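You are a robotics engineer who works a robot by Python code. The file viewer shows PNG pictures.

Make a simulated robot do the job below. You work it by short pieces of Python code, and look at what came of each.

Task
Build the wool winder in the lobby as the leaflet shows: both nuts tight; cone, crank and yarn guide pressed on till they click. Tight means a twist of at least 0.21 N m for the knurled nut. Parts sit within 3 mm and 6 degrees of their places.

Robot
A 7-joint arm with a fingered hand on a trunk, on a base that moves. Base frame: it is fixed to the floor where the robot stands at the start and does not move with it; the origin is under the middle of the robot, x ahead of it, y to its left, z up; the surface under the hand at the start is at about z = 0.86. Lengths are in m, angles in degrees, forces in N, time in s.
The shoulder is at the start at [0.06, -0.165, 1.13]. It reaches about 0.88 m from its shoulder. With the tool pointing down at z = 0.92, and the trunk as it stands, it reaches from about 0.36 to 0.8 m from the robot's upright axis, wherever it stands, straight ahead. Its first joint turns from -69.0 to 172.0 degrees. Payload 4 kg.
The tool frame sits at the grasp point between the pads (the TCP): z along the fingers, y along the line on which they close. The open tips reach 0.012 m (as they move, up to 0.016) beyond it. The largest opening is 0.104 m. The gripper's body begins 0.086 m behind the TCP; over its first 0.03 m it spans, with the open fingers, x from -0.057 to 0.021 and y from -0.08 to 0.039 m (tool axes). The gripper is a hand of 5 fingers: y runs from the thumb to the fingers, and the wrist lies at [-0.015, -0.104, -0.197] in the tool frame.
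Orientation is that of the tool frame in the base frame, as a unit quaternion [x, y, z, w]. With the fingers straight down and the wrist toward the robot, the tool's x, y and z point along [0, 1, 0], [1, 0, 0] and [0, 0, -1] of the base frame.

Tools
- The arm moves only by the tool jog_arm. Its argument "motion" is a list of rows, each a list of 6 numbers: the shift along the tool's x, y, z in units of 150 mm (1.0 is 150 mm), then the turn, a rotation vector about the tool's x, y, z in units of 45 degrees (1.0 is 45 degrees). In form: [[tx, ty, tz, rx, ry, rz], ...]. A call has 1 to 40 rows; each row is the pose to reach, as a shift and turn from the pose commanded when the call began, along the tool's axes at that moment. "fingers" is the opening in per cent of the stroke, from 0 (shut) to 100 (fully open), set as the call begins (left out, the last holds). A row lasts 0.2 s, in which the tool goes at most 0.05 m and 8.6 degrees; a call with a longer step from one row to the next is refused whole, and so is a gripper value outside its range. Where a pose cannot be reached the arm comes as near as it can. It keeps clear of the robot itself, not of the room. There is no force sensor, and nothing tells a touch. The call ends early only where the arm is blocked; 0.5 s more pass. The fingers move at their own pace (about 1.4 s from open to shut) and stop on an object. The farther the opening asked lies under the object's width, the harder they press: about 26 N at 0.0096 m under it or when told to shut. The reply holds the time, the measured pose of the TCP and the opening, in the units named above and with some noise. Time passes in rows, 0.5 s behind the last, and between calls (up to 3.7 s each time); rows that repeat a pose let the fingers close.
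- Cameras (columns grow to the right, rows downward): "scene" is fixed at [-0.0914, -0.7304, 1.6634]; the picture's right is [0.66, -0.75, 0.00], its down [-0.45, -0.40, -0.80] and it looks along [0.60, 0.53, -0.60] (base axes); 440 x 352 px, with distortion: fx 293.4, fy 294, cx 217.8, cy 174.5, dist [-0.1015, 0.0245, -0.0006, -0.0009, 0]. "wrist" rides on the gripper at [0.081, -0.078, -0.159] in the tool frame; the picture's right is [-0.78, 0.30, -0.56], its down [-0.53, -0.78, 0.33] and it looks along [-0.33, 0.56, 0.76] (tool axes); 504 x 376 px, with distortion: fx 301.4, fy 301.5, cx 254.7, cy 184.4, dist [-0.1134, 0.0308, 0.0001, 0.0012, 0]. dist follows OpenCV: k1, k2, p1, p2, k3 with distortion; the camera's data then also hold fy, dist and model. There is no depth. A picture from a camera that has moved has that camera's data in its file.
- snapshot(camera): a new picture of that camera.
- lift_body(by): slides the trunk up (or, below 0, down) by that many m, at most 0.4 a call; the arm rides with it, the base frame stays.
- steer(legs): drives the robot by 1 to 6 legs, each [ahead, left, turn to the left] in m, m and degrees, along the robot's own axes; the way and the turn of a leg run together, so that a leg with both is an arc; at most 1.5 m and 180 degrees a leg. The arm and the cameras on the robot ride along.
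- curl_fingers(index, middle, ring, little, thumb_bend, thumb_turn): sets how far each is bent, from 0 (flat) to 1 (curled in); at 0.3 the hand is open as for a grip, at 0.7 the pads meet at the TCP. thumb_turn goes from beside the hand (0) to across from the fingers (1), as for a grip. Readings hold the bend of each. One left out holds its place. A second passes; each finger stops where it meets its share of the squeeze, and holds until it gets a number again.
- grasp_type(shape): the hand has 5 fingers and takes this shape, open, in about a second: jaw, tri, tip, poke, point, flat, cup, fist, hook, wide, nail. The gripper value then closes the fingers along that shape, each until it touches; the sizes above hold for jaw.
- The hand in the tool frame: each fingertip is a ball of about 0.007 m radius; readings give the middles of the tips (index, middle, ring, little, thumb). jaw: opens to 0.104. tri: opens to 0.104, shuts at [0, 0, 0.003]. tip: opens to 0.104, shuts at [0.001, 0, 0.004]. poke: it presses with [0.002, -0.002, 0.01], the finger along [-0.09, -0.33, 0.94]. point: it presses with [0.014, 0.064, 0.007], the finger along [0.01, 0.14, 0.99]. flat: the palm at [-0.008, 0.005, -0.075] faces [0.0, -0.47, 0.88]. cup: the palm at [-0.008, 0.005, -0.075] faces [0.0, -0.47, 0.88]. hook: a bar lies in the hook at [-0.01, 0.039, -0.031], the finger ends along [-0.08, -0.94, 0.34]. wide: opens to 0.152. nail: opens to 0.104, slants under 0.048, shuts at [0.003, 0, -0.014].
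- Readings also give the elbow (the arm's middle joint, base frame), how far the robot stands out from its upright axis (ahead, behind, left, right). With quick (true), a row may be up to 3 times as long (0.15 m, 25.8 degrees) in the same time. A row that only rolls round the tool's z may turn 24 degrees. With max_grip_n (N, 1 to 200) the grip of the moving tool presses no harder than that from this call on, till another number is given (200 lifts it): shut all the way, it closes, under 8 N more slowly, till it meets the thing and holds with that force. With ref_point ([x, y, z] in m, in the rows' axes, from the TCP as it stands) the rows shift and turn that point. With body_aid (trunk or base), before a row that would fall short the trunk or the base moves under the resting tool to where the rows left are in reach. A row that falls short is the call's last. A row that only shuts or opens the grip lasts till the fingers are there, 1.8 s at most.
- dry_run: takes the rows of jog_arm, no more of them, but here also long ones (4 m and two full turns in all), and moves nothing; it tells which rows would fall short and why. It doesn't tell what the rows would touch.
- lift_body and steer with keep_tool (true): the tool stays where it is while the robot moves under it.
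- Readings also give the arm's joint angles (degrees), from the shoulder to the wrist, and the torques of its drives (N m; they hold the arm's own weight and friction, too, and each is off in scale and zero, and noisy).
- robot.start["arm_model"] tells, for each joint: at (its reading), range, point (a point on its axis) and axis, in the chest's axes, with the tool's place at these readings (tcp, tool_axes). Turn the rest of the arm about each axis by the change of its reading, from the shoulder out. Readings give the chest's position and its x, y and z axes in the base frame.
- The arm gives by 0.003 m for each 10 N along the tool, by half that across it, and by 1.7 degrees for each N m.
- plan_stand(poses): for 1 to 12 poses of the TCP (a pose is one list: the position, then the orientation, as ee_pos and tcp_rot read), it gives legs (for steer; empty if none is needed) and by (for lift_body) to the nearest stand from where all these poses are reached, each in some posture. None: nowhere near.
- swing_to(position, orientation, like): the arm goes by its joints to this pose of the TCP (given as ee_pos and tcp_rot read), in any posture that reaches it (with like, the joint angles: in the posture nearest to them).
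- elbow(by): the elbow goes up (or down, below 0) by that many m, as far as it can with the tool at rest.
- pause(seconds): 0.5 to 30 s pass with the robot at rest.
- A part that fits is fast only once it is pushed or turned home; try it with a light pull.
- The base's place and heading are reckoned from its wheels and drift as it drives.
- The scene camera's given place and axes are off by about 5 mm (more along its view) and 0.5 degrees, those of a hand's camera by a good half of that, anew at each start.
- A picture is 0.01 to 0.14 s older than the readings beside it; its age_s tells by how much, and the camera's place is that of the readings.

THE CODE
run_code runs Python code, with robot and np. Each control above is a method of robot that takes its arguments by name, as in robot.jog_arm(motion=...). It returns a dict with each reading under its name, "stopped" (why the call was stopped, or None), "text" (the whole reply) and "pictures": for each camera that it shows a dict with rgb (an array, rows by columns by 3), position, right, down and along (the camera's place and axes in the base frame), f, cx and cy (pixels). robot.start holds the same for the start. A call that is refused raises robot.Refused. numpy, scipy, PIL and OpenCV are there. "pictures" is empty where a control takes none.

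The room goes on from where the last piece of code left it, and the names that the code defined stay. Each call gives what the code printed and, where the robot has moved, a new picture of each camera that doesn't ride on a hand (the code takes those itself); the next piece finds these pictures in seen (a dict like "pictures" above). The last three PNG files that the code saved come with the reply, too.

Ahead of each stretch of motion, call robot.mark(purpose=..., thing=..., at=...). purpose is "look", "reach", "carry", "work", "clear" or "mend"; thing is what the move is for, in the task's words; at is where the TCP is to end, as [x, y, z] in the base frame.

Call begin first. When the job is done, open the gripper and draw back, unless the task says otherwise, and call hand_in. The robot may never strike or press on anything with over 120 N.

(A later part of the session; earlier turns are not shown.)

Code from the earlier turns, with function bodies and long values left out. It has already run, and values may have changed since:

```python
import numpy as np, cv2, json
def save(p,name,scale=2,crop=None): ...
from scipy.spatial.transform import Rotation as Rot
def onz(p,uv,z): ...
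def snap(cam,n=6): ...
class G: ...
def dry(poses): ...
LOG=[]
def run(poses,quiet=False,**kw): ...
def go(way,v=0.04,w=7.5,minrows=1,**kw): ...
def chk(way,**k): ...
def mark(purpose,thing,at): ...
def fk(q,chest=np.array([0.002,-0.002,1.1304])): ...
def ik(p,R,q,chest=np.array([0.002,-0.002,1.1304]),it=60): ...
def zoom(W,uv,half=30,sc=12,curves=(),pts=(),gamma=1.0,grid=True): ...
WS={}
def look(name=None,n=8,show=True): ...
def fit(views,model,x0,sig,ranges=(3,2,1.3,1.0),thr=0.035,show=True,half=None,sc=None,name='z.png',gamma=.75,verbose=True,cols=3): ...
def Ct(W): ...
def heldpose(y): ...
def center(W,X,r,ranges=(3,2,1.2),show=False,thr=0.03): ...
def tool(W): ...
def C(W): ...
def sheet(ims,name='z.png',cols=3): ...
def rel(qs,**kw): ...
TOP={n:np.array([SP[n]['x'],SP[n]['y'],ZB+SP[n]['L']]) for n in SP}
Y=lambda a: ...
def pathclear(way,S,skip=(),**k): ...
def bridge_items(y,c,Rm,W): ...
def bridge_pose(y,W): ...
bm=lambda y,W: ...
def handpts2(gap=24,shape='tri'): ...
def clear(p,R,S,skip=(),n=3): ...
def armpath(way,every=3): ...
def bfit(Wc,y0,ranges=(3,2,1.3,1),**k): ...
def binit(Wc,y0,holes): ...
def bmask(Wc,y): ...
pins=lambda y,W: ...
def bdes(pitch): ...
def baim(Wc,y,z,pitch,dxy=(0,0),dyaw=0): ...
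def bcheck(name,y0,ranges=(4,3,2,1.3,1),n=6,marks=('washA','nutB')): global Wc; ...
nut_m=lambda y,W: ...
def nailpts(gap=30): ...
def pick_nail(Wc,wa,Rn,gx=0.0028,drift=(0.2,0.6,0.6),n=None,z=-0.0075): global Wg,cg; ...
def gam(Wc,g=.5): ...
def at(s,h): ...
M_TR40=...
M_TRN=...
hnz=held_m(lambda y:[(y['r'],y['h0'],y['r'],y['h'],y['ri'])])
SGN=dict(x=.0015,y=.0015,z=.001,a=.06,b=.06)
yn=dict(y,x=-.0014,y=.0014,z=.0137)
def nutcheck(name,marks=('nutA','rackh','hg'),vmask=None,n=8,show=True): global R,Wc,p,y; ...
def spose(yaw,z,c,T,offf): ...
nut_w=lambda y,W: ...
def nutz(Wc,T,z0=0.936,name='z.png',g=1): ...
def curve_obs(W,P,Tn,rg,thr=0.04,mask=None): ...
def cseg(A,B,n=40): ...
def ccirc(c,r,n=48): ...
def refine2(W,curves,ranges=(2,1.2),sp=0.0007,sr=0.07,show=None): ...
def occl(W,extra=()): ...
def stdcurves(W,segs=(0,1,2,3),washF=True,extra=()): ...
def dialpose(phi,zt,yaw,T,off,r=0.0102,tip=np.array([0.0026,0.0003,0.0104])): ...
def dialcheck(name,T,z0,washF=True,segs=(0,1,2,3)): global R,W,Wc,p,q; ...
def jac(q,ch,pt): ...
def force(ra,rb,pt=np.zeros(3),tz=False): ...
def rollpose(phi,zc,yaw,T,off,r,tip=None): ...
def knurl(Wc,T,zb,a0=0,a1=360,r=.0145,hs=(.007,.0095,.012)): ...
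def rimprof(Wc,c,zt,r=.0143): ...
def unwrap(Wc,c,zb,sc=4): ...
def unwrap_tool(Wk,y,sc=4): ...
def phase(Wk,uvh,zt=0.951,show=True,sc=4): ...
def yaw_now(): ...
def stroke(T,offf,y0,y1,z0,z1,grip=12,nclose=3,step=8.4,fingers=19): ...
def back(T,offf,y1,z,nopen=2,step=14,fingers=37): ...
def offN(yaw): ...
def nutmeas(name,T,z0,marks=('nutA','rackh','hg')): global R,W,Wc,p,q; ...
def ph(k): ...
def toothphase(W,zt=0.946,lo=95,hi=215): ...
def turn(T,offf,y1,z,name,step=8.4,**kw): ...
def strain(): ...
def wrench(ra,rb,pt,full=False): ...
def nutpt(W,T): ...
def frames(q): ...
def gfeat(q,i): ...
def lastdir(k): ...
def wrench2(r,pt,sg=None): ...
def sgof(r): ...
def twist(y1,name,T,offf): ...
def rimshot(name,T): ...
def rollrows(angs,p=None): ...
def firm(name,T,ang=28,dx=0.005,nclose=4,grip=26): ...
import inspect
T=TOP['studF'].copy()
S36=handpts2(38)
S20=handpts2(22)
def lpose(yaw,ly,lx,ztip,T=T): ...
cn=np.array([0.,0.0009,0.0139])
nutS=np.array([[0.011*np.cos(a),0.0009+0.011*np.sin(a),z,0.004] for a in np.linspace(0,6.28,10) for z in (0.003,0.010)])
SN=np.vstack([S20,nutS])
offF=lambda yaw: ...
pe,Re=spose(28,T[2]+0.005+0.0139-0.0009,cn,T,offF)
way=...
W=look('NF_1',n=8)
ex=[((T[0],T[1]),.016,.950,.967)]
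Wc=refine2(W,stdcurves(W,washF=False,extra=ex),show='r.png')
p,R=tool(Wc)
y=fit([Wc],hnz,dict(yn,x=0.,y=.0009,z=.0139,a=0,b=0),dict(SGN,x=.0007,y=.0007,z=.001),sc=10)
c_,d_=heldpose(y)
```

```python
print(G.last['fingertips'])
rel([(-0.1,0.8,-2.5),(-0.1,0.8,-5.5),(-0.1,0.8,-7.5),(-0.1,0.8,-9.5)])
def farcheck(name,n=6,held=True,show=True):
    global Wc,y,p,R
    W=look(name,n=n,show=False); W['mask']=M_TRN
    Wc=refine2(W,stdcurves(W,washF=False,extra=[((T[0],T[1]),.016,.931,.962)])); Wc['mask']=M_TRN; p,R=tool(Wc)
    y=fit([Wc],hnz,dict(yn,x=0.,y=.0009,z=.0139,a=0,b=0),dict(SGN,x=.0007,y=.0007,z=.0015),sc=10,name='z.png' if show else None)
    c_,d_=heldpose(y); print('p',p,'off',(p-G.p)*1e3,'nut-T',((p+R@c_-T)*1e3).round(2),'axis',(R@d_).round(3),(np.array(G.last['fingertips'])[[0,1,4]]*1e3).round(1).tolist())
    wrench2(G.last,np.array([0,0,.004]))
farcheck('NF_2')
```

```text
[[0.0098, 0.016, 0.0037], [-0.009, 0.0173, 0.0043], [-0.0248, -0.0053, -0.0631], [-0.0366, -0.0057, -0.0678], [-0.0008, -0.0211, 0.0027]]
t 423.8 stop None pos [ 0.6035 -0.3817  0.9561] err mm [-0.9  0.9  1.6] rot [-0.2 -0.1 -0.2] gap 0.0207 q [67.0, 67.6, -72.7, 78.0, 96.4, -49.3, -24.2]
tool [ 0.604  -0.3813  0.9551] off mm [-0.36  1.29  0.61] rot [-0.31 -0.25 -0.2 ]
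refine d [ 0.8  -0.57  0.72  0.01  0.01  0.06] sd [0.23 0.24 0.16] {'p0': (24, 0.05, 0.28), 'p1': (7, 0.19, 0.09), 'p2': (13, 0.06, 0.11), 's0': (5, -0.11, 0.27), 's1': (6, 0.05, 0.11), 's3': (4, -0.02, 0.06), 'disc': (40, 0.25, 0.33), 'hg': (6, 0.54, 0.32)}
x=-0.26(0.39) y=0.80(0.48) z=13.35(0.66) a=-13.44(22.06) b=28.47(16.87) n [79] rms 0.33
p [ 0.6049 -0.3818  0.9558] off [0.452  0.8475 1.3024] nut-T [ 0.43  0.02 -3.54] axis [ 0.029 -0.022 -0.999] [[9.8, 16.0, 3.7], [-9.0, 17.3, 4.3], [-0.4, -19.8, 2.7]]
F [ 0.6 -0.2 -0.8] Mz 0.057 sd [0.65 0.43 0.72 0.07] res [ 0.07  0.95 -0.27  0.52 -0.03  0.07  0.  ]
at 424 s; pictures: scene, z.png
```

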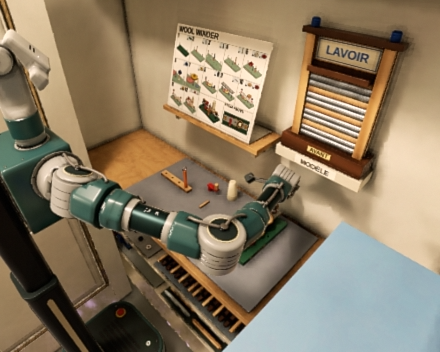

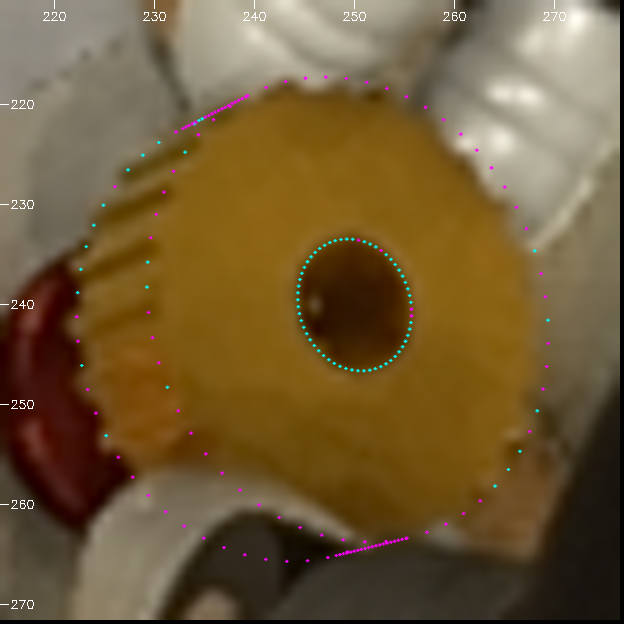

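```python
offF=lambda yaw:np.array([0.0002,0.0009])
for yw in (-5,-8,-10,-12,-15):
    p_,R_=spose(yw,0.9485,cn,T,offF); print(yw,clear(p_+[0,.001,.001],R_,S20,skip=('studF',),n=4))
mark('work','knurled nut',[0.605,-0.382,0.949])
z1=G.p[2]-0.0076
ps=[spose(30,G.p[2]-0.0025,cn,T,offF),spose(33,G.p[2]-0.0055,cn,T,offF),spose(35,z1,cn,T,offF),spose(35,z1,cn,T,offF)]
ps+=[spose(a,z1-0.0002,cn,T,offF) for a in (31,23,15,7,-1,-8)]
run(ps,fingers=19,max_grip_n=12)
farcheck('NF_3'); print(toothphase(WS['NF_2'],zt=0.9575),toothphase(WS['NF_3'],zt=0.9517))
S_=snap('scene',8); save(S_,'s.png',8,crop=(200,100,340,240)); save(WS['NF_3'],'w.png',3)
```

```text
-5 [(5.9, 'disc'), (11.5, 'br4'), (11.5, 'br5'), (12.0, 'brass')]
-8 [(5.9, 'disc'), (11.5, 'br4'), (11.5, 'br5'), (12.2, 'brass')]
-10 [(5.9, 'disc'), (11.5, 'br4'), (11.5, 'br5'), (12.4, 'brass')]
-12 [(6.0, 'disc'), (10.8, 'bracket'), (11.5, 'br4'), (11.5, 'br5')]
-15 [(6.1, 'bracket'), (6.1, 'disc'), (11.5, 'br4'), (11.5, 'br5')]
t 426.4 stop None pos [ 0.6048 -0.3818  0.9487] err mm [0.6 0.7 2. ] rot [-0.3 -0.   0. ] gap 0.0212 q [68.5, 68.6, -77.9, 90.1, 59.6, -50.9, 38.6]
tool [ 0.6036 -0.3824  0.9493] off mm [-0.6   0.09  2.63] rot [-0.2   0.07  0.12]
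refine d [-0.39 -0.86 -0.84 -0.    0.02 -0.01] sd [0.26 0.27 0.46] {'p1': (7, 0.01, 0.23), 'disc': (8, -0.55, 0.39)}
x=-0.06(0.41) y=1.03(0.49) z=12.76(0.68) a=-23.70(22.09) b=-25.18(16.24) n [66] rms 0.34
p [ 0.6031 -0.3833  0.9485] off [-1.0713 -0.7821  1.7629] nut-T [ -1.18  -1.78 -10.3 ] axis [ 0.025  0.02  -1.   ] [[9.8, 16.0, 3.7], [-7.7, 16.9, 4.1], [0.6, -20.4, 3.6]]
F [ 1.4 -0.4  0.1] Mz -0.004 sd [0.8  0.4  0.8  0.07] res [ 0.4   0.55 -0.23 -0.12  0.07  0.06 -0.  ]
(np.float64(1.089696509024031), np.float64(4.468787622042289)) (np.float64(13.550941528911284), np.float64(7.918241589413076))
at 426 s; pictures: scene, z.png, s.png, w.png
```

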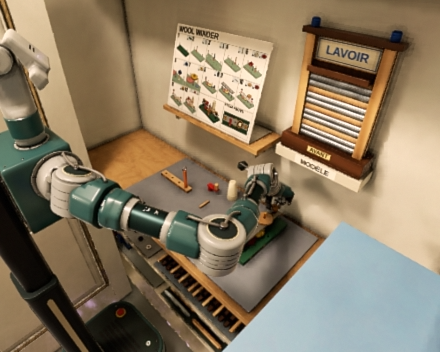

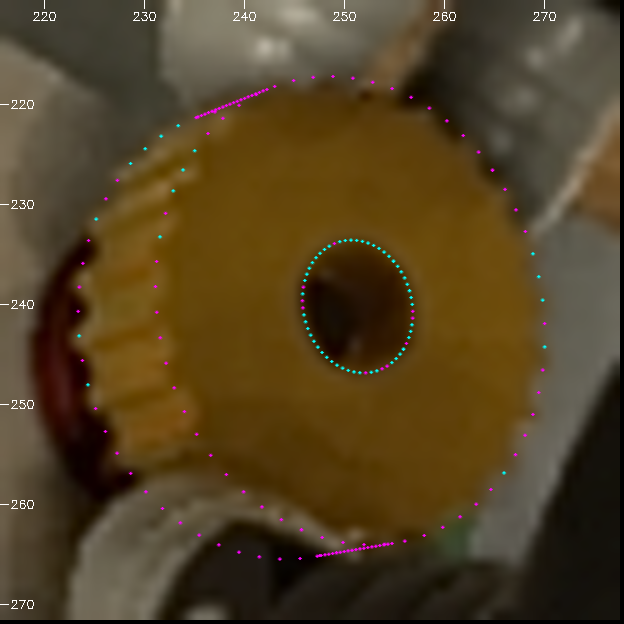

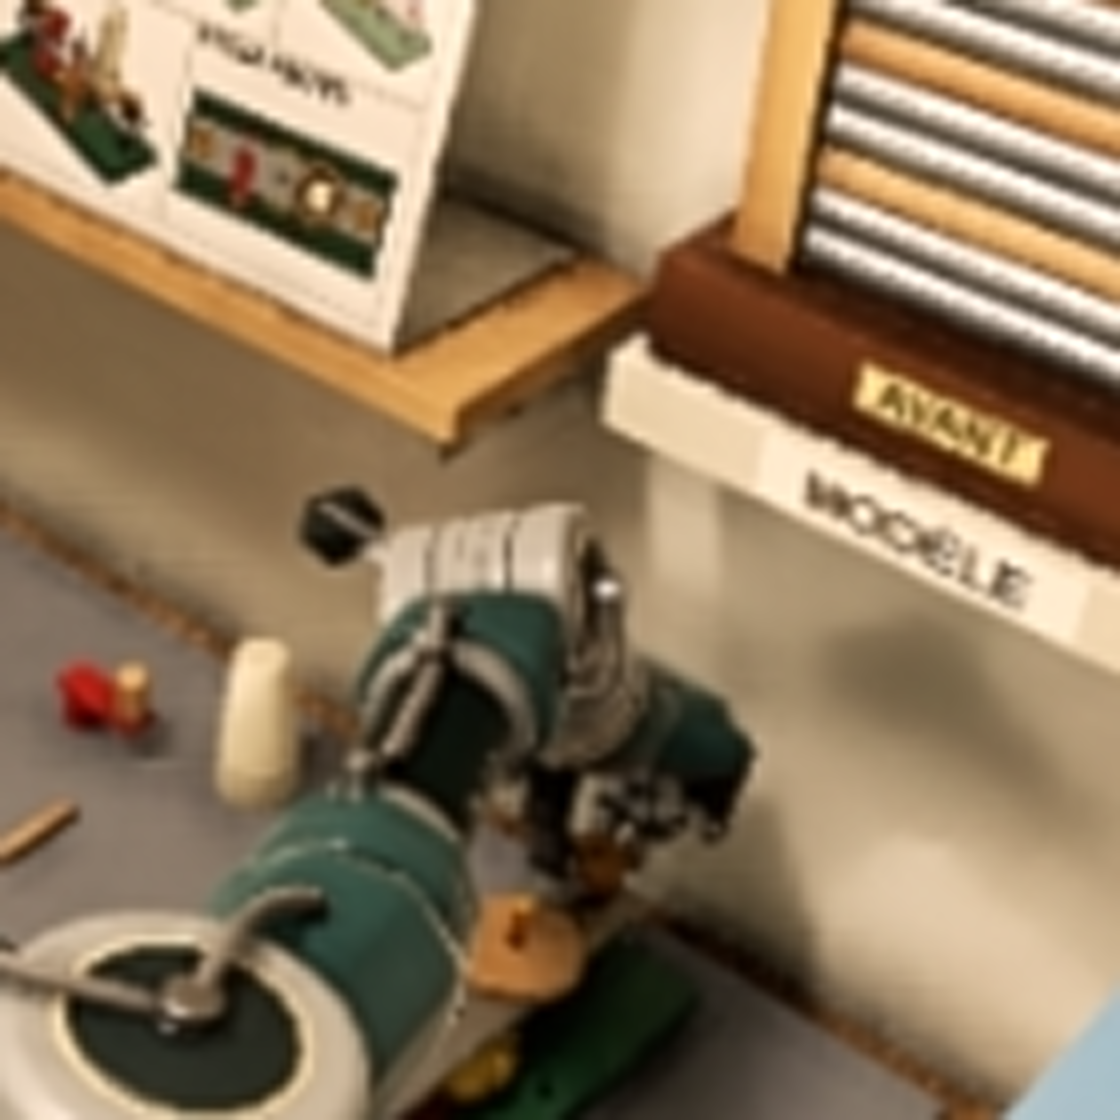

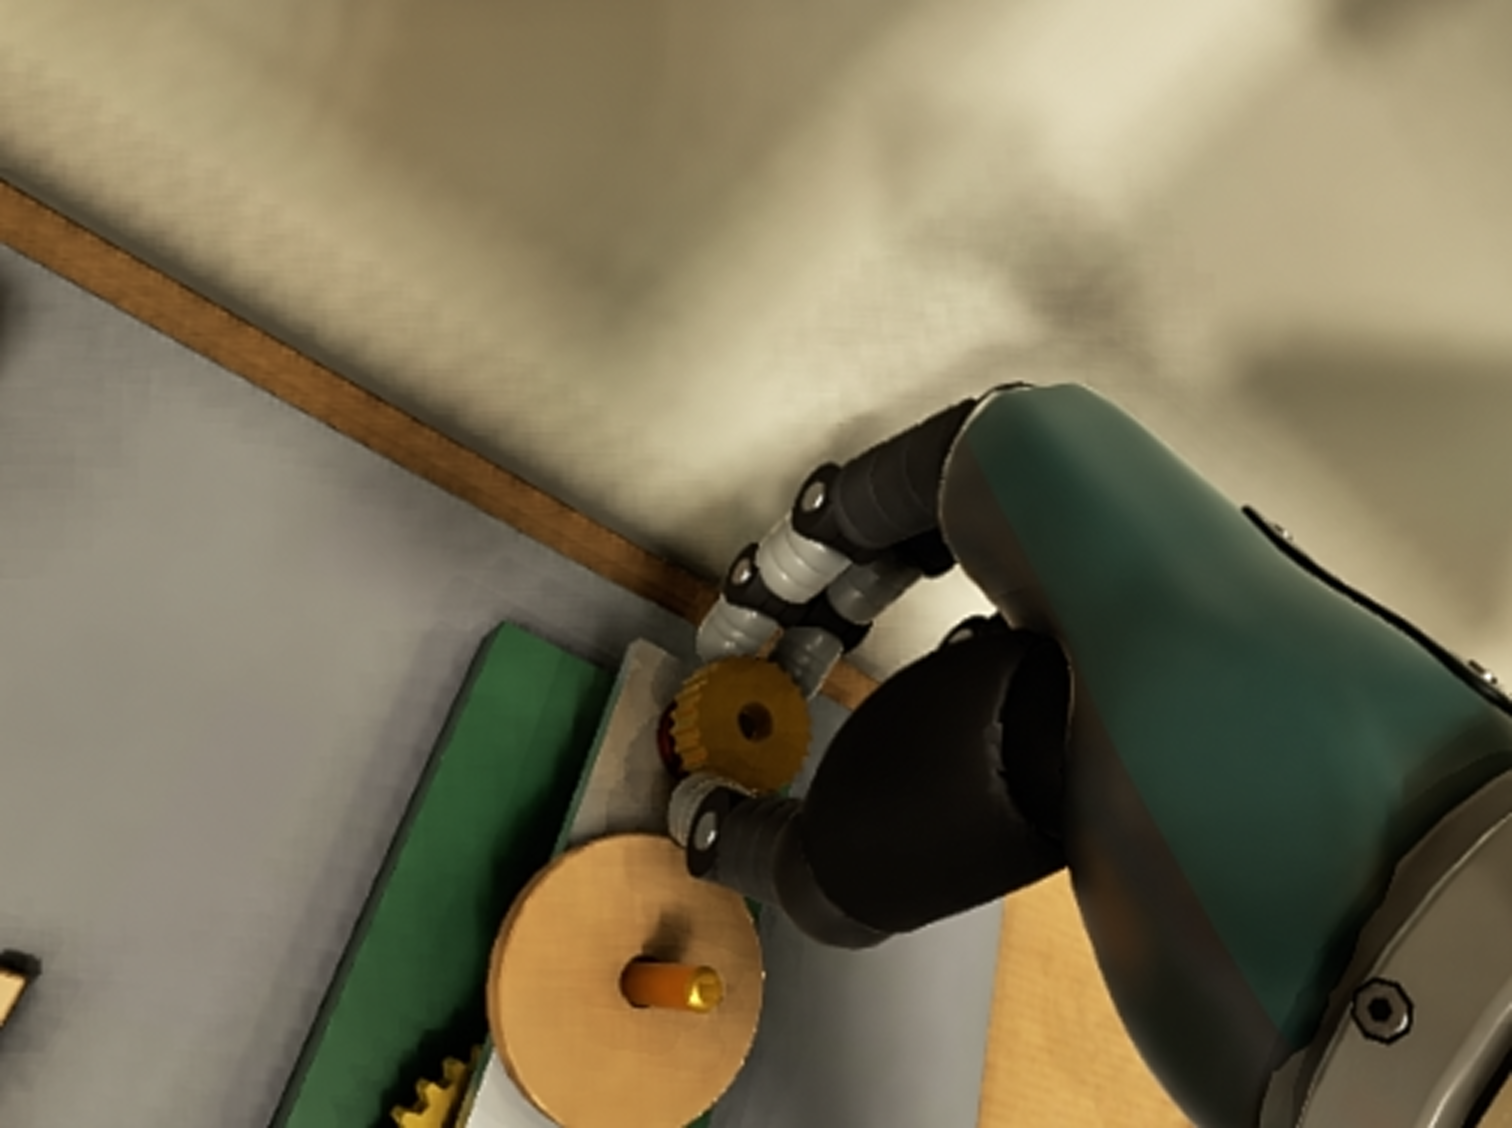

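```python
OFFF=np.array([-0.0002,0.0008,0.0010])
def leanF(yaw): return -13*np.clip((yaw-5)/53,0,1)**1.15
def fpose(yaw,ztip):
    p_,R_=lpose(yaw,leanF(yaw),0,ztip); return (p_-OFFF,G.rfix.T@R_)
for yw in (-14,-5,5,15,25,35,45,52,58):
    for zt in (0.947,0.9428):
        p_,R_=lpose(yw,leanF(yw),0,zt); print(yw,round(leanF(yw),1),zt,clear(p_,R_,handpts2(36),skip=('studF',),n=4))
ps=[fpose(a,0.947) for a in list(np.linspace(-8,58,10))+list(np.linspace(58,-14,10))]
r=dry(ps); print(r['text'].split('fingertips')[0])
q=np.array(G.last['joint angles']); ch=np.array(G.last['chest position'])
for p_,R_ in ps[:10]:
    q,e=ik(p_,R_,q,ch,it=15); pts=fk(q,ch)[2]; print(q.round(),round(e,4),'elbow',pts[3].round(2),'wrist',pts[5].round(3))
print([j['range'] for j in robot.start['arm_model']['joints']] if isinstance(robot.start['arm_model'],dict) and 'joints' in robot.start['arm_model'] else robot.start['arm_model'])
```

```text
-14 -0.0 0.947 [(5.0, 'disc'), (6.1, 'brass'), (7.2, 'bracket'), (12.5, 'br4')]
-14 -0.0 0.9428 [(0.8, 'disc'), (4.2, 'brass'), (8.3, 'br4'), (8.3, 'br5')]
-5 -0.0 0.947 [(4.3, 'brass'), (5.0, 'disc'), (12.5, 'br4'), (12.5, 'br5')]
-5 -0.0 0.9428 [(0.8, 'disc'), (2.1, 'brass'), (8.3, 'br4'), (8.3, 'br5')]
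5 -0.0 0.947 [(5.0, 'disc'), (5.2, 'brass'), (12.5, 'br4'), (12.5, 'br5')]
5 -0.0 0.9428 [(0.8, 'disc'), (3.2, 'brass'), (8.3, 'br4'), (8.3, 'br5')]
15 -1.9 0.947 [(5.0, 'disc'), (8.4, 'brass'), (12.2, 'br5'), (12.5, 'br4')]
15 -1.9 0.9428 [(0.9, 'disc'), (6.8, 'brass'), (8.0, 'br5'), (8.3, 'br4')]
25 -4.2 0.947 [(5.6, 'disc'), (11.9, 'br5'), (12.5, 'br4'), (12.9, 'brass')]
25 -4.2 0.9428 [(1.7, 'disc'), (7.7, 'br5'), (8.3, 'br4'), (11.6, 'brass')]
35 -6.8 0.947 [(7.1, 'disc'), (11.5, 'br5'), (12.5, 'br4'), (18.1, 'brass')]
35 -6.8 0.9428 [(3.7, 'disc'), (7.3, 'br5'), (8.3, 'br4'), (17.1, 'brass')]
45 -9.4 0.947 [(9.6, 'disc'), (11.1, 'br5'), (13.0, 'br4'), (18.6, 'shelf2')]
45 -9.4 0.9428 [(6.8, 'disc'), (6.9, 'br5'), (8.9, 'br4'), (18.8, 'shelf2')]
52 -11.3 0.947 [(10.9, 'br5'), (11.8, 'disc'), (13.9, 'br4'), (15.7, 'shelf2')]
52 -11.3 0.9428 [(6.7, 'br5'), (9.4, 'disc'), (10.0, 'br4'), (16.0, 'shelf2')]
58 -13.0 0.947 [(10.6, 'br5'), (13.2, 'shelf2'), (13.9, 'disc'), (15.0, 'br4')]
58 -13.0 0.9428 [(6.4, 'br5'), (11.3, 'br4'), (11.7, 'disc'), (13.6, 'shelf2')]
every row is in reach

[ 67.  68. -76.  89.  60. -51.  38.] 0.0 elbow [ 0.2  -0.48  1.19] wrist [ 0.499 -0.383  1.147]
[ 66.  68. -74.  87.  67. -48.  26.] 0.0 elbow [ 0.19 -0.48  1.19] wrist [ 0.5   -0.397  1.147]
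[ 65.  68. -73.  85.  74. -47.  13.] 0.0 elbow [ 0.19 -0.48  1.19] wrist [ 0.503 -0.409  1.147]
[ 64.  68. -71.  83.  79. -47.   1.] 0.0 elbow [ 0.19 -0.48  1.19] wrist [ 0.506 -0.417  1.147]
[ 62.  68. -69.  82.  84. -47. -11.] 0.0 elbow [ 0.19 -0.48  1.18] wrist [ 0.509 -0.424  1.147]
[ 61.  67. -67.  80.  89. -48. -23.] 0.0 elbow [ 0.2  -0.47  1.18] wrist [ 0.512 -0.431  1.147]
[ 60.  66. -64.  78.  93. -50. -34.] 0.0 elbow [ 0.2  -0.47  1.18] wrist [ 0.515 -0.437  1.147]
[ 58.  65. -61.  77.  96. -52. -45.] 0.0 elbow [ 0.2  -0.47  1.17] wrist [ 0.518 -0.443  1.147]
[ 57.  64. -58.  75.  99. -55. -55.] 0.0 elbow [ 0.2  -0.47  1.16] wrist [ 0.521 -0.449  1.146]
[ 55.  63. -55.  73. 101. -58. -65.] 0.0 elbow [ 0.2  -0.47  1.16] wrist [ 0.524 -0.456  1.145]
{'at': [137.58, 32.14, -101.63, 115.3, 95.55, -80.88, 81.79], 'range': [[-66.0, 170.0], [-23.0, 147.0], [-147.0, 147.0], [2.0, 144.0], [-164.0, 164.0], [-115.0, 115.0], [-172.0, 172.0]], 'point': [[0.0576, -0.0928, 0.0002], [0.0576, -0.1628, 0.0003], [0.1158, -0.217, 0.0643], [0.2614, -0.3267, 0.2186], [0.2973, -0.2292, 0.2276], [0.3426, -0.0165, 0.218], [0.3759, -0.0167, 0.1742]], 'axis': [[0.0, -1.0, 0.0019], [0.7396, -0.0013, -0.6731], [0.5699, -0.5308, 0.6273], [-0.6522, 0.1721, 0.7382], [0.2084, 0.9771, -0.0438], [0.7885, -0.1413, 0.5986], [0.6044, -0.0023, -0.7967]], 'slides': [False, False, False, False, False, False, False], 'tcp': [0.4477, -0.0021, 0.0211], 'tool_axes': [[0.0002, 1.0, -0.0027], [1.0, -0.0002, 0.0033], [0.0033, -0.0027, -1.0]]}
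at 426 s; pictures: scene
```

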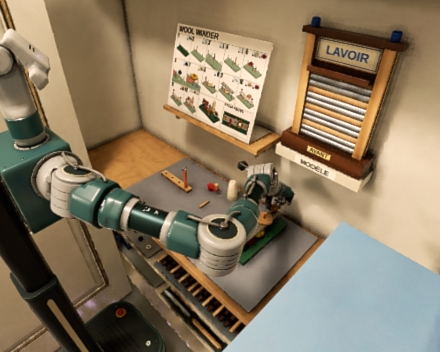

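```python
def prof(n):
    k=np.ones(n); k[0]=.55; k[-1]=.55; return np.cumsum(k)/k.sum()
def fback(y0,y1,zt,n=6,nopen=2,fingers=33):
    z0=G.zt
    ps=[(G.p.copy(),G.R)]*(nopen-1)+[fpose(y0,zt)]+[fpose(y0+(y1-y0)*s,zt) for s in prof(n)]
    G.zt=zt
    return run(ps,fingers=fingers,quick=True,quiet=True)
def fstroke(y0,y1,zt0,zt1,n=7,nclose=2,grip=12,fingers=19):
    ps=[fpose(y0,zt0)]*nclose+[fpose(y0+(y1-y0)*s,zt0+(zt1-zt0)*min(1,2*s)) for s in prof(n)]
    G.zt=zt1
    return run(ps,fingers=fingers,max_grip_n=grip,quick=True,quiet=True)
def fshot(name,ztop,n=4):
    W=look(name,n=n,show=False); Wk=C(W); p_,R_=tool(Wk)
    u_,y_=center(dict(Wk,mask=None),np.r_[T[:2],ztop],.0042); X=onz(Wk,u_,ztop)
    ph=toothphase(W,zt=ztop)
    print('  ',name,'nut-T',((X-T)[:2]*1e3).round(1),'in tool',(R_.T@(X-[0,0,.0045]-p_)*1e3).round(1),'phase',np.round(ph,1),'tips',(np.array(G.last['fingertips'])[[0,1,4]]*1e3).round(1).tolist(),'gap',G.last['finger_gap'],'strain',round(strain(),1))
    return zoom(Wk,(250,240),40,7,gamma=.6)
G.zt=0.945
ims=[fshot('F0',.9517)]
fback(-8,56,0.9472); ims.append(fshot('F1a',.9517))
fstroke(56,-14,0.9472,0.9455); ims.append(fshot('F1b',.9515)); wrench2(G.last,np.array([0,0,.004]))
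sheet(ims)
```

```text
tool [ 0.6036 -0.3824  0.9493] off mm [-0.6   0.09  2.63] rot [-0.2   0.07  0.12]
   F0 nut-T [-1.1 -1.2] in tool [-0.4  0.6  2.1] phase [13.5  7.8] tips [[9.8, 16.0, 3.7], [-7.7, 16.9, 4.1], [0.6, -20.4, 3.6]] gap 0.0212 strain 0.4
tool [ 0.6039 -0.3813  0.9516] off mm [-0.56  1.47  2.01] rot [-0.07 -0.39  0.28]
   F1a nut-T [-2.5  0.4] in tool [ 1.8 -0.6  4.1] phase [13.9  3.7] tips [[9.2, 24.0, 3.8], [-7.6, 24.2, 4.0], [0.8, -26.1, 3.9]] gap 0.0337 strain -0.0
tool [ 0.6038 -0.3824  0.9503] off mm [-0.89 -0.12  2.31] rot [ 0.04 -0.2  -0.32]
   F1b nut-T [-1.  -0.4] in tool [0.4 0.4 3.3] phase [6.5 8.7] tips [[8.3, 17.1, 4.2], [-9.3, 16.3, 3.0], [-0.8, -20.8, 3.4]] gap 0.0219 strain 0.3
F [-2.1 -1.6  1.1] Mz 0.049 sd [0.79 0.4  0.8  0.07] res [ 0.19  0.24 -0.14  0.07 -0.01  0.02  0.  ]
at 432 s; pictures: scene, z.png
```

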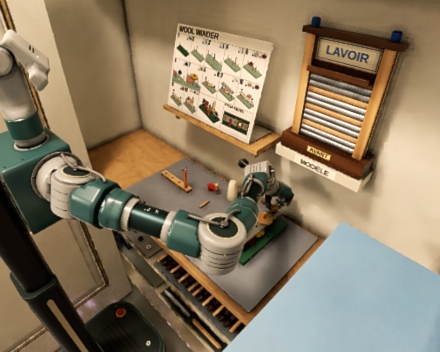

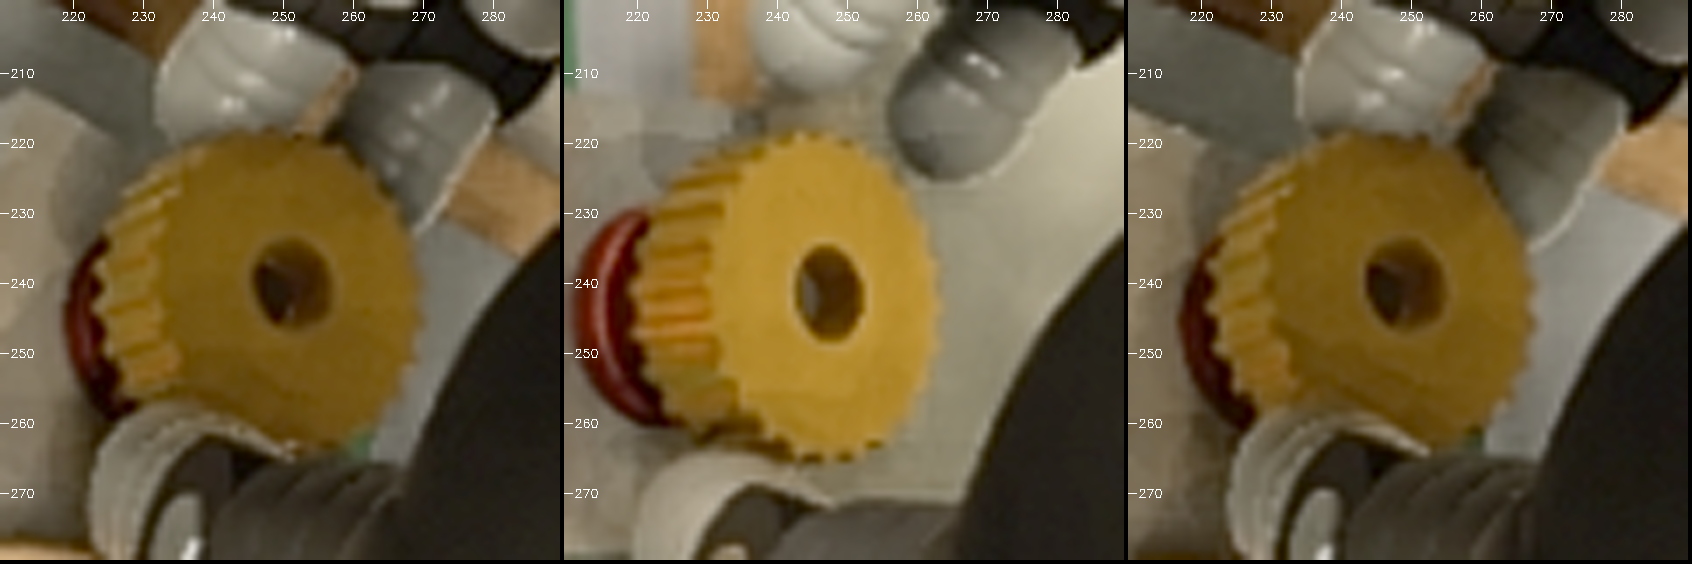

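```python
NS=1; ims=[]; PH=[]
def cyc(press=0.0012):
    global NS
    ztop=0.9510-NS*0.000235; zt=max(0.9465-NS*0.00021,0.9430)
    fback(-14,56,zt); a=fshot(f'F{NS+1}a',ztop)
    fstroke(56,-14,zt,max(zt-press,0.9425)); b=fshot(f'F{NS+1}b',ztop-0.000235); NS+=1
    return a,b
for k in range(6):
    a,b=cyc(); ims.append(a)
    if strain()>2.2: print('strain'); break
sheet(ims)
```

```text
tool [ 0.6034 -0.3821  0.9494] off mm [-1.02  0.65  0.66] rot [-0.02 -0.15  0.26]
   F2a nut-T [-3.1 -0.2] in tool [ 1.8 -0.5  2.8] phase [7.1 3.9] tips [[7.7, 23.6, 4.3], [-9.6, 23.9, 4.3], [0.2, -26.4, 3.2]] gap 0.0339 strain -1.1
tool [ 0.6034 -0.3819  0.9505] off mm [-1.29  0.37  2.93] rot [-0.25 -0.11 -0.11]
   F2b nut-T [-0.5 -1.1] in tool [-0.5  1.6  4.5] phase [14.7  8.5] tips [[7.9, 17.5, 2.6], [-8.7, 16.0, 3.2], [-1.3, -18.7, 3.0]] gap 0.0231 strain 0.9
tool [ 0.6045 -0.3815  0.9504] off mm [0.03 1.2  1.92] rot [-0.23 -0.17  0.32]
   F3a nut-T [-1.3  0.6] in tool [1.6 0.1 4.1] phase [0.2 3.2] tips [[8.8, 23.5, 2.9], [-8.8, 24.1, 3.2], [0.4, -24.7, 2.2]] gap 0.0357 strain -0.4
tool [ 0.6031 -0.3832  0.9492] off mm [-1.62 -0.86  1.84] rot [-0.48 -0.21  0.01]
   F3b nut-T [-1.5 -1.2] in tool [0.5 0.6 3.4] phase [14.1  9.9] tips [[8.0, 16.3, 2.9], [-8.5, 16.5, 2.7], [-1.3, -19.1, 3.2]] gap 0.0225 strain 1.0
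tool [ 0.6042 -0.3831  0.9494] off mm [-0.26 -0.38  1.14] rot [-0.01 -0.34 -0.05]
   F4a nut-T [-1.6 -0.7] in tool [1.5 0.3 3.4] phase [13.3  4.2] tips [[9.7, 23.7, 4.7], [-9.0, 24.2, 4.0], [0.3, -25.6, 3.4]] gap 0.0338 strain 0.1
tool [ 0.6034 -0.3832  0.9491] off mm [-1.35 -0.92  1.94] rot [-0.15  0.13  0.02]
   F4b nut-T [-0.3 -1.6] in tool [0.3 1.7 3.5] phase [9.5 9.4] tips [[8.6, 16.5, 4.0], [-8.0, 15.9, 2.0], [-1.1, -18.4, 3.5]] gap 0.0233 strain 1.4
tool [ 0.6053 -0.3836  0.9504] off mm [ 0.92 -0.82  2.33] rot [-0.21 -0.   -0.04]
   F5a nut-T [ 0.7 -0.4] in tool [1.4 1.6 4.7] phase [9.9 3.6] tips [[8.0, 23.8, 4.2], [-8.5, 23.3, 4.4], [0.1, -25.1, 2.5]] gap 0.034 strain -0.4
tool [ 0.6032 -0.3823  0.949 ] off mm [-1.57 -0.03  2.01] rot [ 0.08 -0.13 -0.13]
   F5b nut-T [-1.5 -0.8] in tool [-0.   0.7  3.6] phase [10.3 10.7] tips [[8.0, 17.0, 4.4], [-9.6, 16.8, 3.6], [-1.2, -20.0, 2.8]] gap 0.0219 strain 0.4
tool [ 0.6048 -0.3826  0.9506] off mm [0.42 0.15 2.73] rot [-0.26 -0.04  0.17]
   F6a nut-T [0.3 0.4] in tool [1.2 1.5 5.1] phase [10.3  4.4] tips [[9.5, 24.1, 4.2], [-8.4, 24.6, 3.1], [-0.2, -26.2, 3.3]] gap 0.0345 strain 0.7
tool [ 0.6038 -0.3823  0.9485] off mm [-0.88 -0.03  1.78] rot [-0.26  0.1   0.12]
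   F6b nut-T [-0.1 -0.2] in tool [0.8 1.2 3.4] phase [ 7.  10.8] tips [[7.4, 16.8, 2.7], [-9.0, 15.6, 3.7], [-0.3, -19.2, 1.7]] gap 0.0246 strain -0.5
tool [ 0.6038 -0.3818  0.9494] off mm [-0.63  0.98  1.69] rot [-0.14 -0.27 -0.15]
   F7a nut-T [-1.9  0.6] in tool [1.6 0.3 4. ] phase [7.8 3.8] tips [[8.8, 24.4, 4.2], [-9.6, 24.3, 4.0], [-0.1, -24.9, 2.8]] gap 0.0335 strain -0.3
tool [ 0.6048 -0.3827  0.949 ] off mm [ 0.09 -0.36  2.43] rot [-0.19 -0.07 -0.1 ]
   F7b nut-T [ 0.4 -1.5] in tool [-0.2  1.   4.1] phase [ 7.7 10.8] tips [[9.0, 15.6, 3.9], [-9.6, 17.6, 2.3], [-0.6, -20.6, 2.9]] gap 0.0235 strain 0.3
at 467 s; pictures: scene, z.png
```

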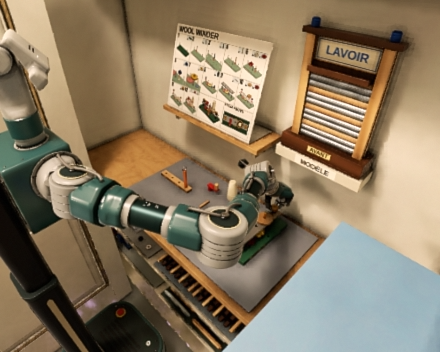

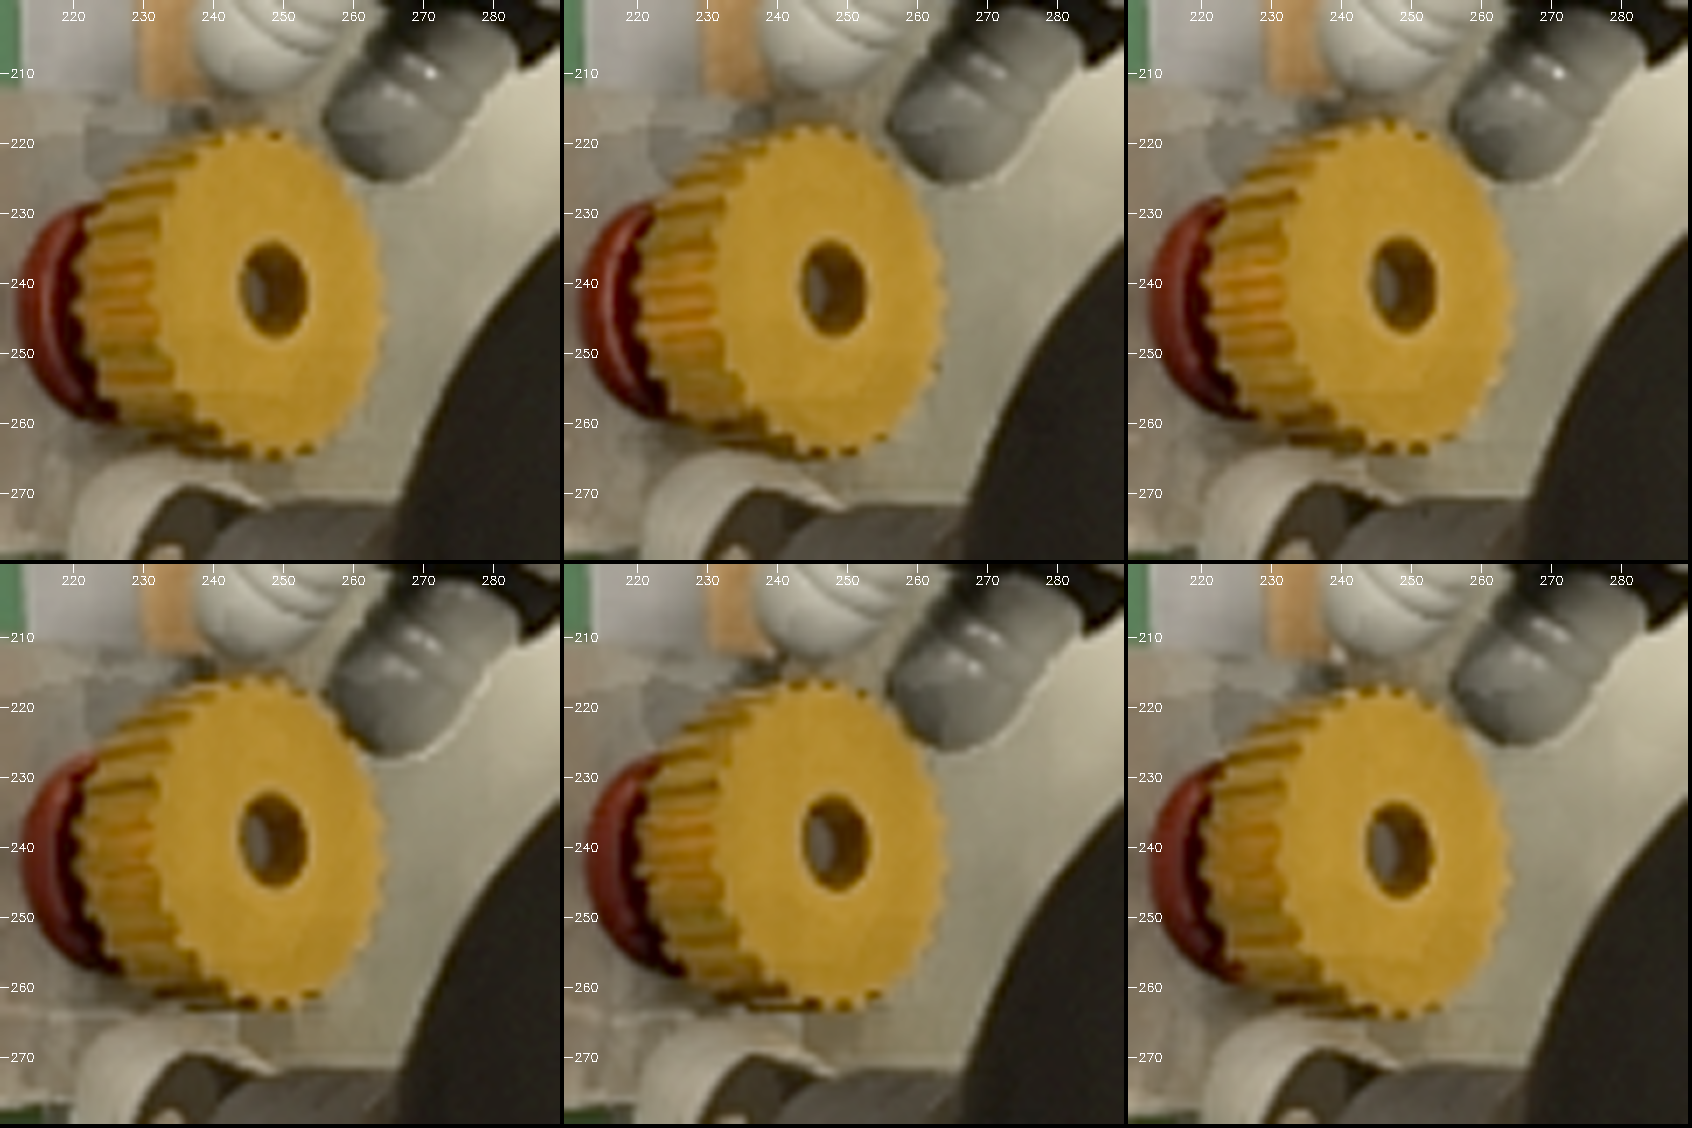

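```python
print([l[2]['t'] for l in LOG[-16:]])
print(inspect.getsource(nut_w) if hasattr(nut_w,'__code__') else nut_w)
for nm in ('F1a','F2a','F4a','F7a'):
    Wk=C(WS[nm]); Wk['mask']=M_TR40
    Wk=refine2(dict(WS[nm],mask=M_TR40),stdcurves(WS[nm],washF=False,extra=[((T[0],T[1]),.016,.931,.953)]),ranges=(3,2,1.2)); Wk['mask']=M_TR40
    print(nm,((tool(Wk)[0]-WS[nm]['cmd'][0])*1e3).round(1)); nutz(Wk,T,0.936)
```

```text
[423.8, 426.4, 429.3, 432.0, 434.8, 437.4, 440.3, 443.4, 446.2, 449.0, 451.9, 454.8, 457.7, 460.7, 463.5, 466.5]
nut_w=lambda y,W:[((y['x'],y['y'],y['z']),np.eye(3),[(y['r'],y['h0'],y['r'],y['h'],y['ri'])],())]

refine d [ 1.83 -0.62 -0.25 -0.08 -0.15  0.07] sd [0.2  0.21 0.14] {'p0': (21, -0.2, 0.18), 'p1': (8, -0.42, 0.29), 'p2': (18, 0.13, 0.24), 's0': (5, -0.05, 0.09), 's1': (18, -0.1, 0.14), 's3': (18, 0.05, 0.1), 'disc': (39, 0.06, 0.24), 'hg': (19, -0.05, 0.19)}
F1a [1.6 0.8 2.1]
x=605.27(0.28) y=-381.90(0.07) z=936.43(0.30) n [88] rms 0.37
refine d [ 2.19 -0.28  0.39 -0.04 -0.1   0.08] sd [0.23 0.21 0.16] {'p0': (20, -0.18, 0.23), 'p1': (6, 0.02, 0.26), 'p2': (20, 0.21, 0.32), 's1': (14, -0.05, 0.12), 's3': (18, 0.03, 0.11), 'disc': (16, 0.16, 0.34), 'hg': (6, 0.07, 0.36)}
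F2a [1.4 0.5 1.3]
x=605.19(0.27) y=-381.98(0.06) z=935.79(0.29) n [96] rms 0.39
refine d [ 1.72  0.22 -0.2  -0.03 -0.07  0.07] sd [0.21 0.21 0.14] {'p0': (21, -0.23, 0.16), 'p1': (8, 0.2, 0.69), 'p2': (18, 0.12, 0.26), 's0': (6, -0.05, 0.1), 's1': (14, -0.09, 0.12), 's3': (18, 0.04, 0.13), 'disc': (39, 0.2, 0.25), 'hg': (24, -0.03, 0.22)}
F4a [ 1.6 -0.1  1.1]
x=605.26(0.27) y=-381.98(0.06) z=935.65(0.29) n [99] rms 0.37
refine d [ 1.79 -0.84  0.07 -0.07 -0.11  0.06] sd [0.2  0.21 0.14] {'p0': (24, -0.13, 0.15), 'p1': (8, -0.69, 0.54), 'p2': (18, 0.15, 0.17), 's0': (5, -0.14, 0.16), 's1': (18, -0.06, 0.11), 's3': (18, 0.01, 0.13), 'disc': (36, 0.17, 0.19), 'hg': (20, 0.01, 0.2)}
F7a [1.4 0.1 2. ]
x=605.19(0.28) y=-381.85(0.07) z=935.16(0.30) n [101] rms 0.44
at 467 s; pictures: z.png
```

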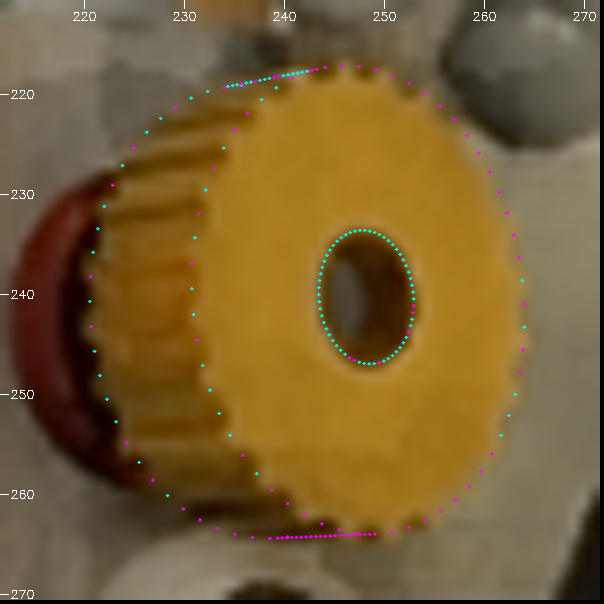

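```python
def cyc2(press=0.0004):
    global NS
    zt=max(0.9465-NS*0.00021,0.9426)
    fback(-14,57,zt,n=5); t1=G.last['t']
    fstroke(57,-14,zt,max(zt-press,0.9423),n=6); NS+=1
    print(NS,t1,G.last['t'],(np.array(G.last['fingertips'])[[0,1,4]]*1e3).round(1).tolist(),G.last['finger_gap'],round(strain(),1),G.last['ee_pos'])
for k in range(12):
    cyc2()
    if strain()>2.8: print('strain'); break
im=fshot('F19b',0.9474); sheet([im]); wrench2(G.last,np.array([0,0,.004])); save(WS['F19b'],'w.png',3)
```

```text
8 469.2 471.9 [[7.5, 17.1, 3.8], [-8.3, 15.9, 2.4], [-1.4, -20.6, 2.4]] 0.0228 1.0 [0.6027, -0.3836, 0.9477]
9 474.5 477.0 [[7.8, 18.1, 4.0], [-8.3, 17.3, 4.3], [-1.0, -18.7, 3.4]] 0.0218 0.7 [0.6043, -0.3828, 0.9479]
10 479.7 482.4 [[9.1, 17.6, 4.2], [-8.9, 17.5, 3.1], [-0.4, -18.5, 3.4]] 0.0218 0.5 [0.6044, -0.3846, 0.9477]
11 485.2 487.7 [[8.1, 16.6, 3.4], [-7.8, 16.6, 2.8], [-0.8, -18.2, 3.1]] 0.0236 1.0 [0.6046, -0.3843, 0.9473]
12 490.4 493.3 [[9.0, 16.9, 4.1], [-9.7, 16.6, 2.3], [-2.0, -19.0, 3.3]] 0.0217 1.6 [0.6045, -0.3842, 0.948]
13 496.0 498.7 [[8.3, 17.6, 3.8], [-9.0, 17.2, 3.3], [-1.3, -17.2, 2.6]] 0.0225 1.0 [0.6039, -0.3822, 0.9465]
14 501.4 504.1 [[7.6, 18.0, 2.7], [-9.6, 16.9, 2.4], [-2.1, -18.7, 2.3]] 0.0228 1.1 [0.6042, -0.3818, 0.9466]
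15 507.0 509.5 [[7.9, 18.4, 2.6], [-8.9, 15.5, 3.7], [-0.5, -19.1, 3.8]] 0.0231 0.0 [0.6037, -0.3825, 0.9459]
16 512.3 515.0 [[9.4, 17.2, 3.6], [-8.8, 17.0, 3.3], [0.4, -19.4, 3.1]] 0.0215 -0.1 [0.603, -0.3825, 0.9473]
17 517.8 520.5 [[8.9, 16.3, 4.4], [-8.8, 16.8, 3.5], [-1.9, -20.3, 3.3]] 0.0216 1.9 [0.6034, -0.3826, 0.9468]
18 523.2 525.7 [[8.3, 18.3, 4.6], [-9.9, 17.6, 3.2], [0.0, -17.9, 2.8]] 0.0221 -0.8 [0.6031, -0.3833, 0.9465]
19 528.5 531.0 [[7.5, 17.5, 4.2], [-8.3, 17.6, 4.3], [0.3, -18.9, 2.8]] 0.0212 -0.7 [0.6033, -0.3828, 0.9463]
tool [ 0.6023 -0.3813  0.9461] off mm [-2.45  1.01  1.32] rot [-0.1  -0.09  0.01]
   F19b nut-T [-1.8  0.5] in tool [0.4 1.2 3.2] phase [10.3  9.3] tips [[7.5, 17.5, 4.2], [-8.3, 17.6, 4.3], [0.3, -18.9, 2.8]] gap 0.0212 strain -0.7
F [-0.8 -1.2 -1.1] Mz 0.074 sd [0.87 0.4  0.9  0.07] res [-0.37  0.38  0.1   0.13 -0.03  0.02  0.01]
at 531 s; pictures: scene, z.png, w.png
```

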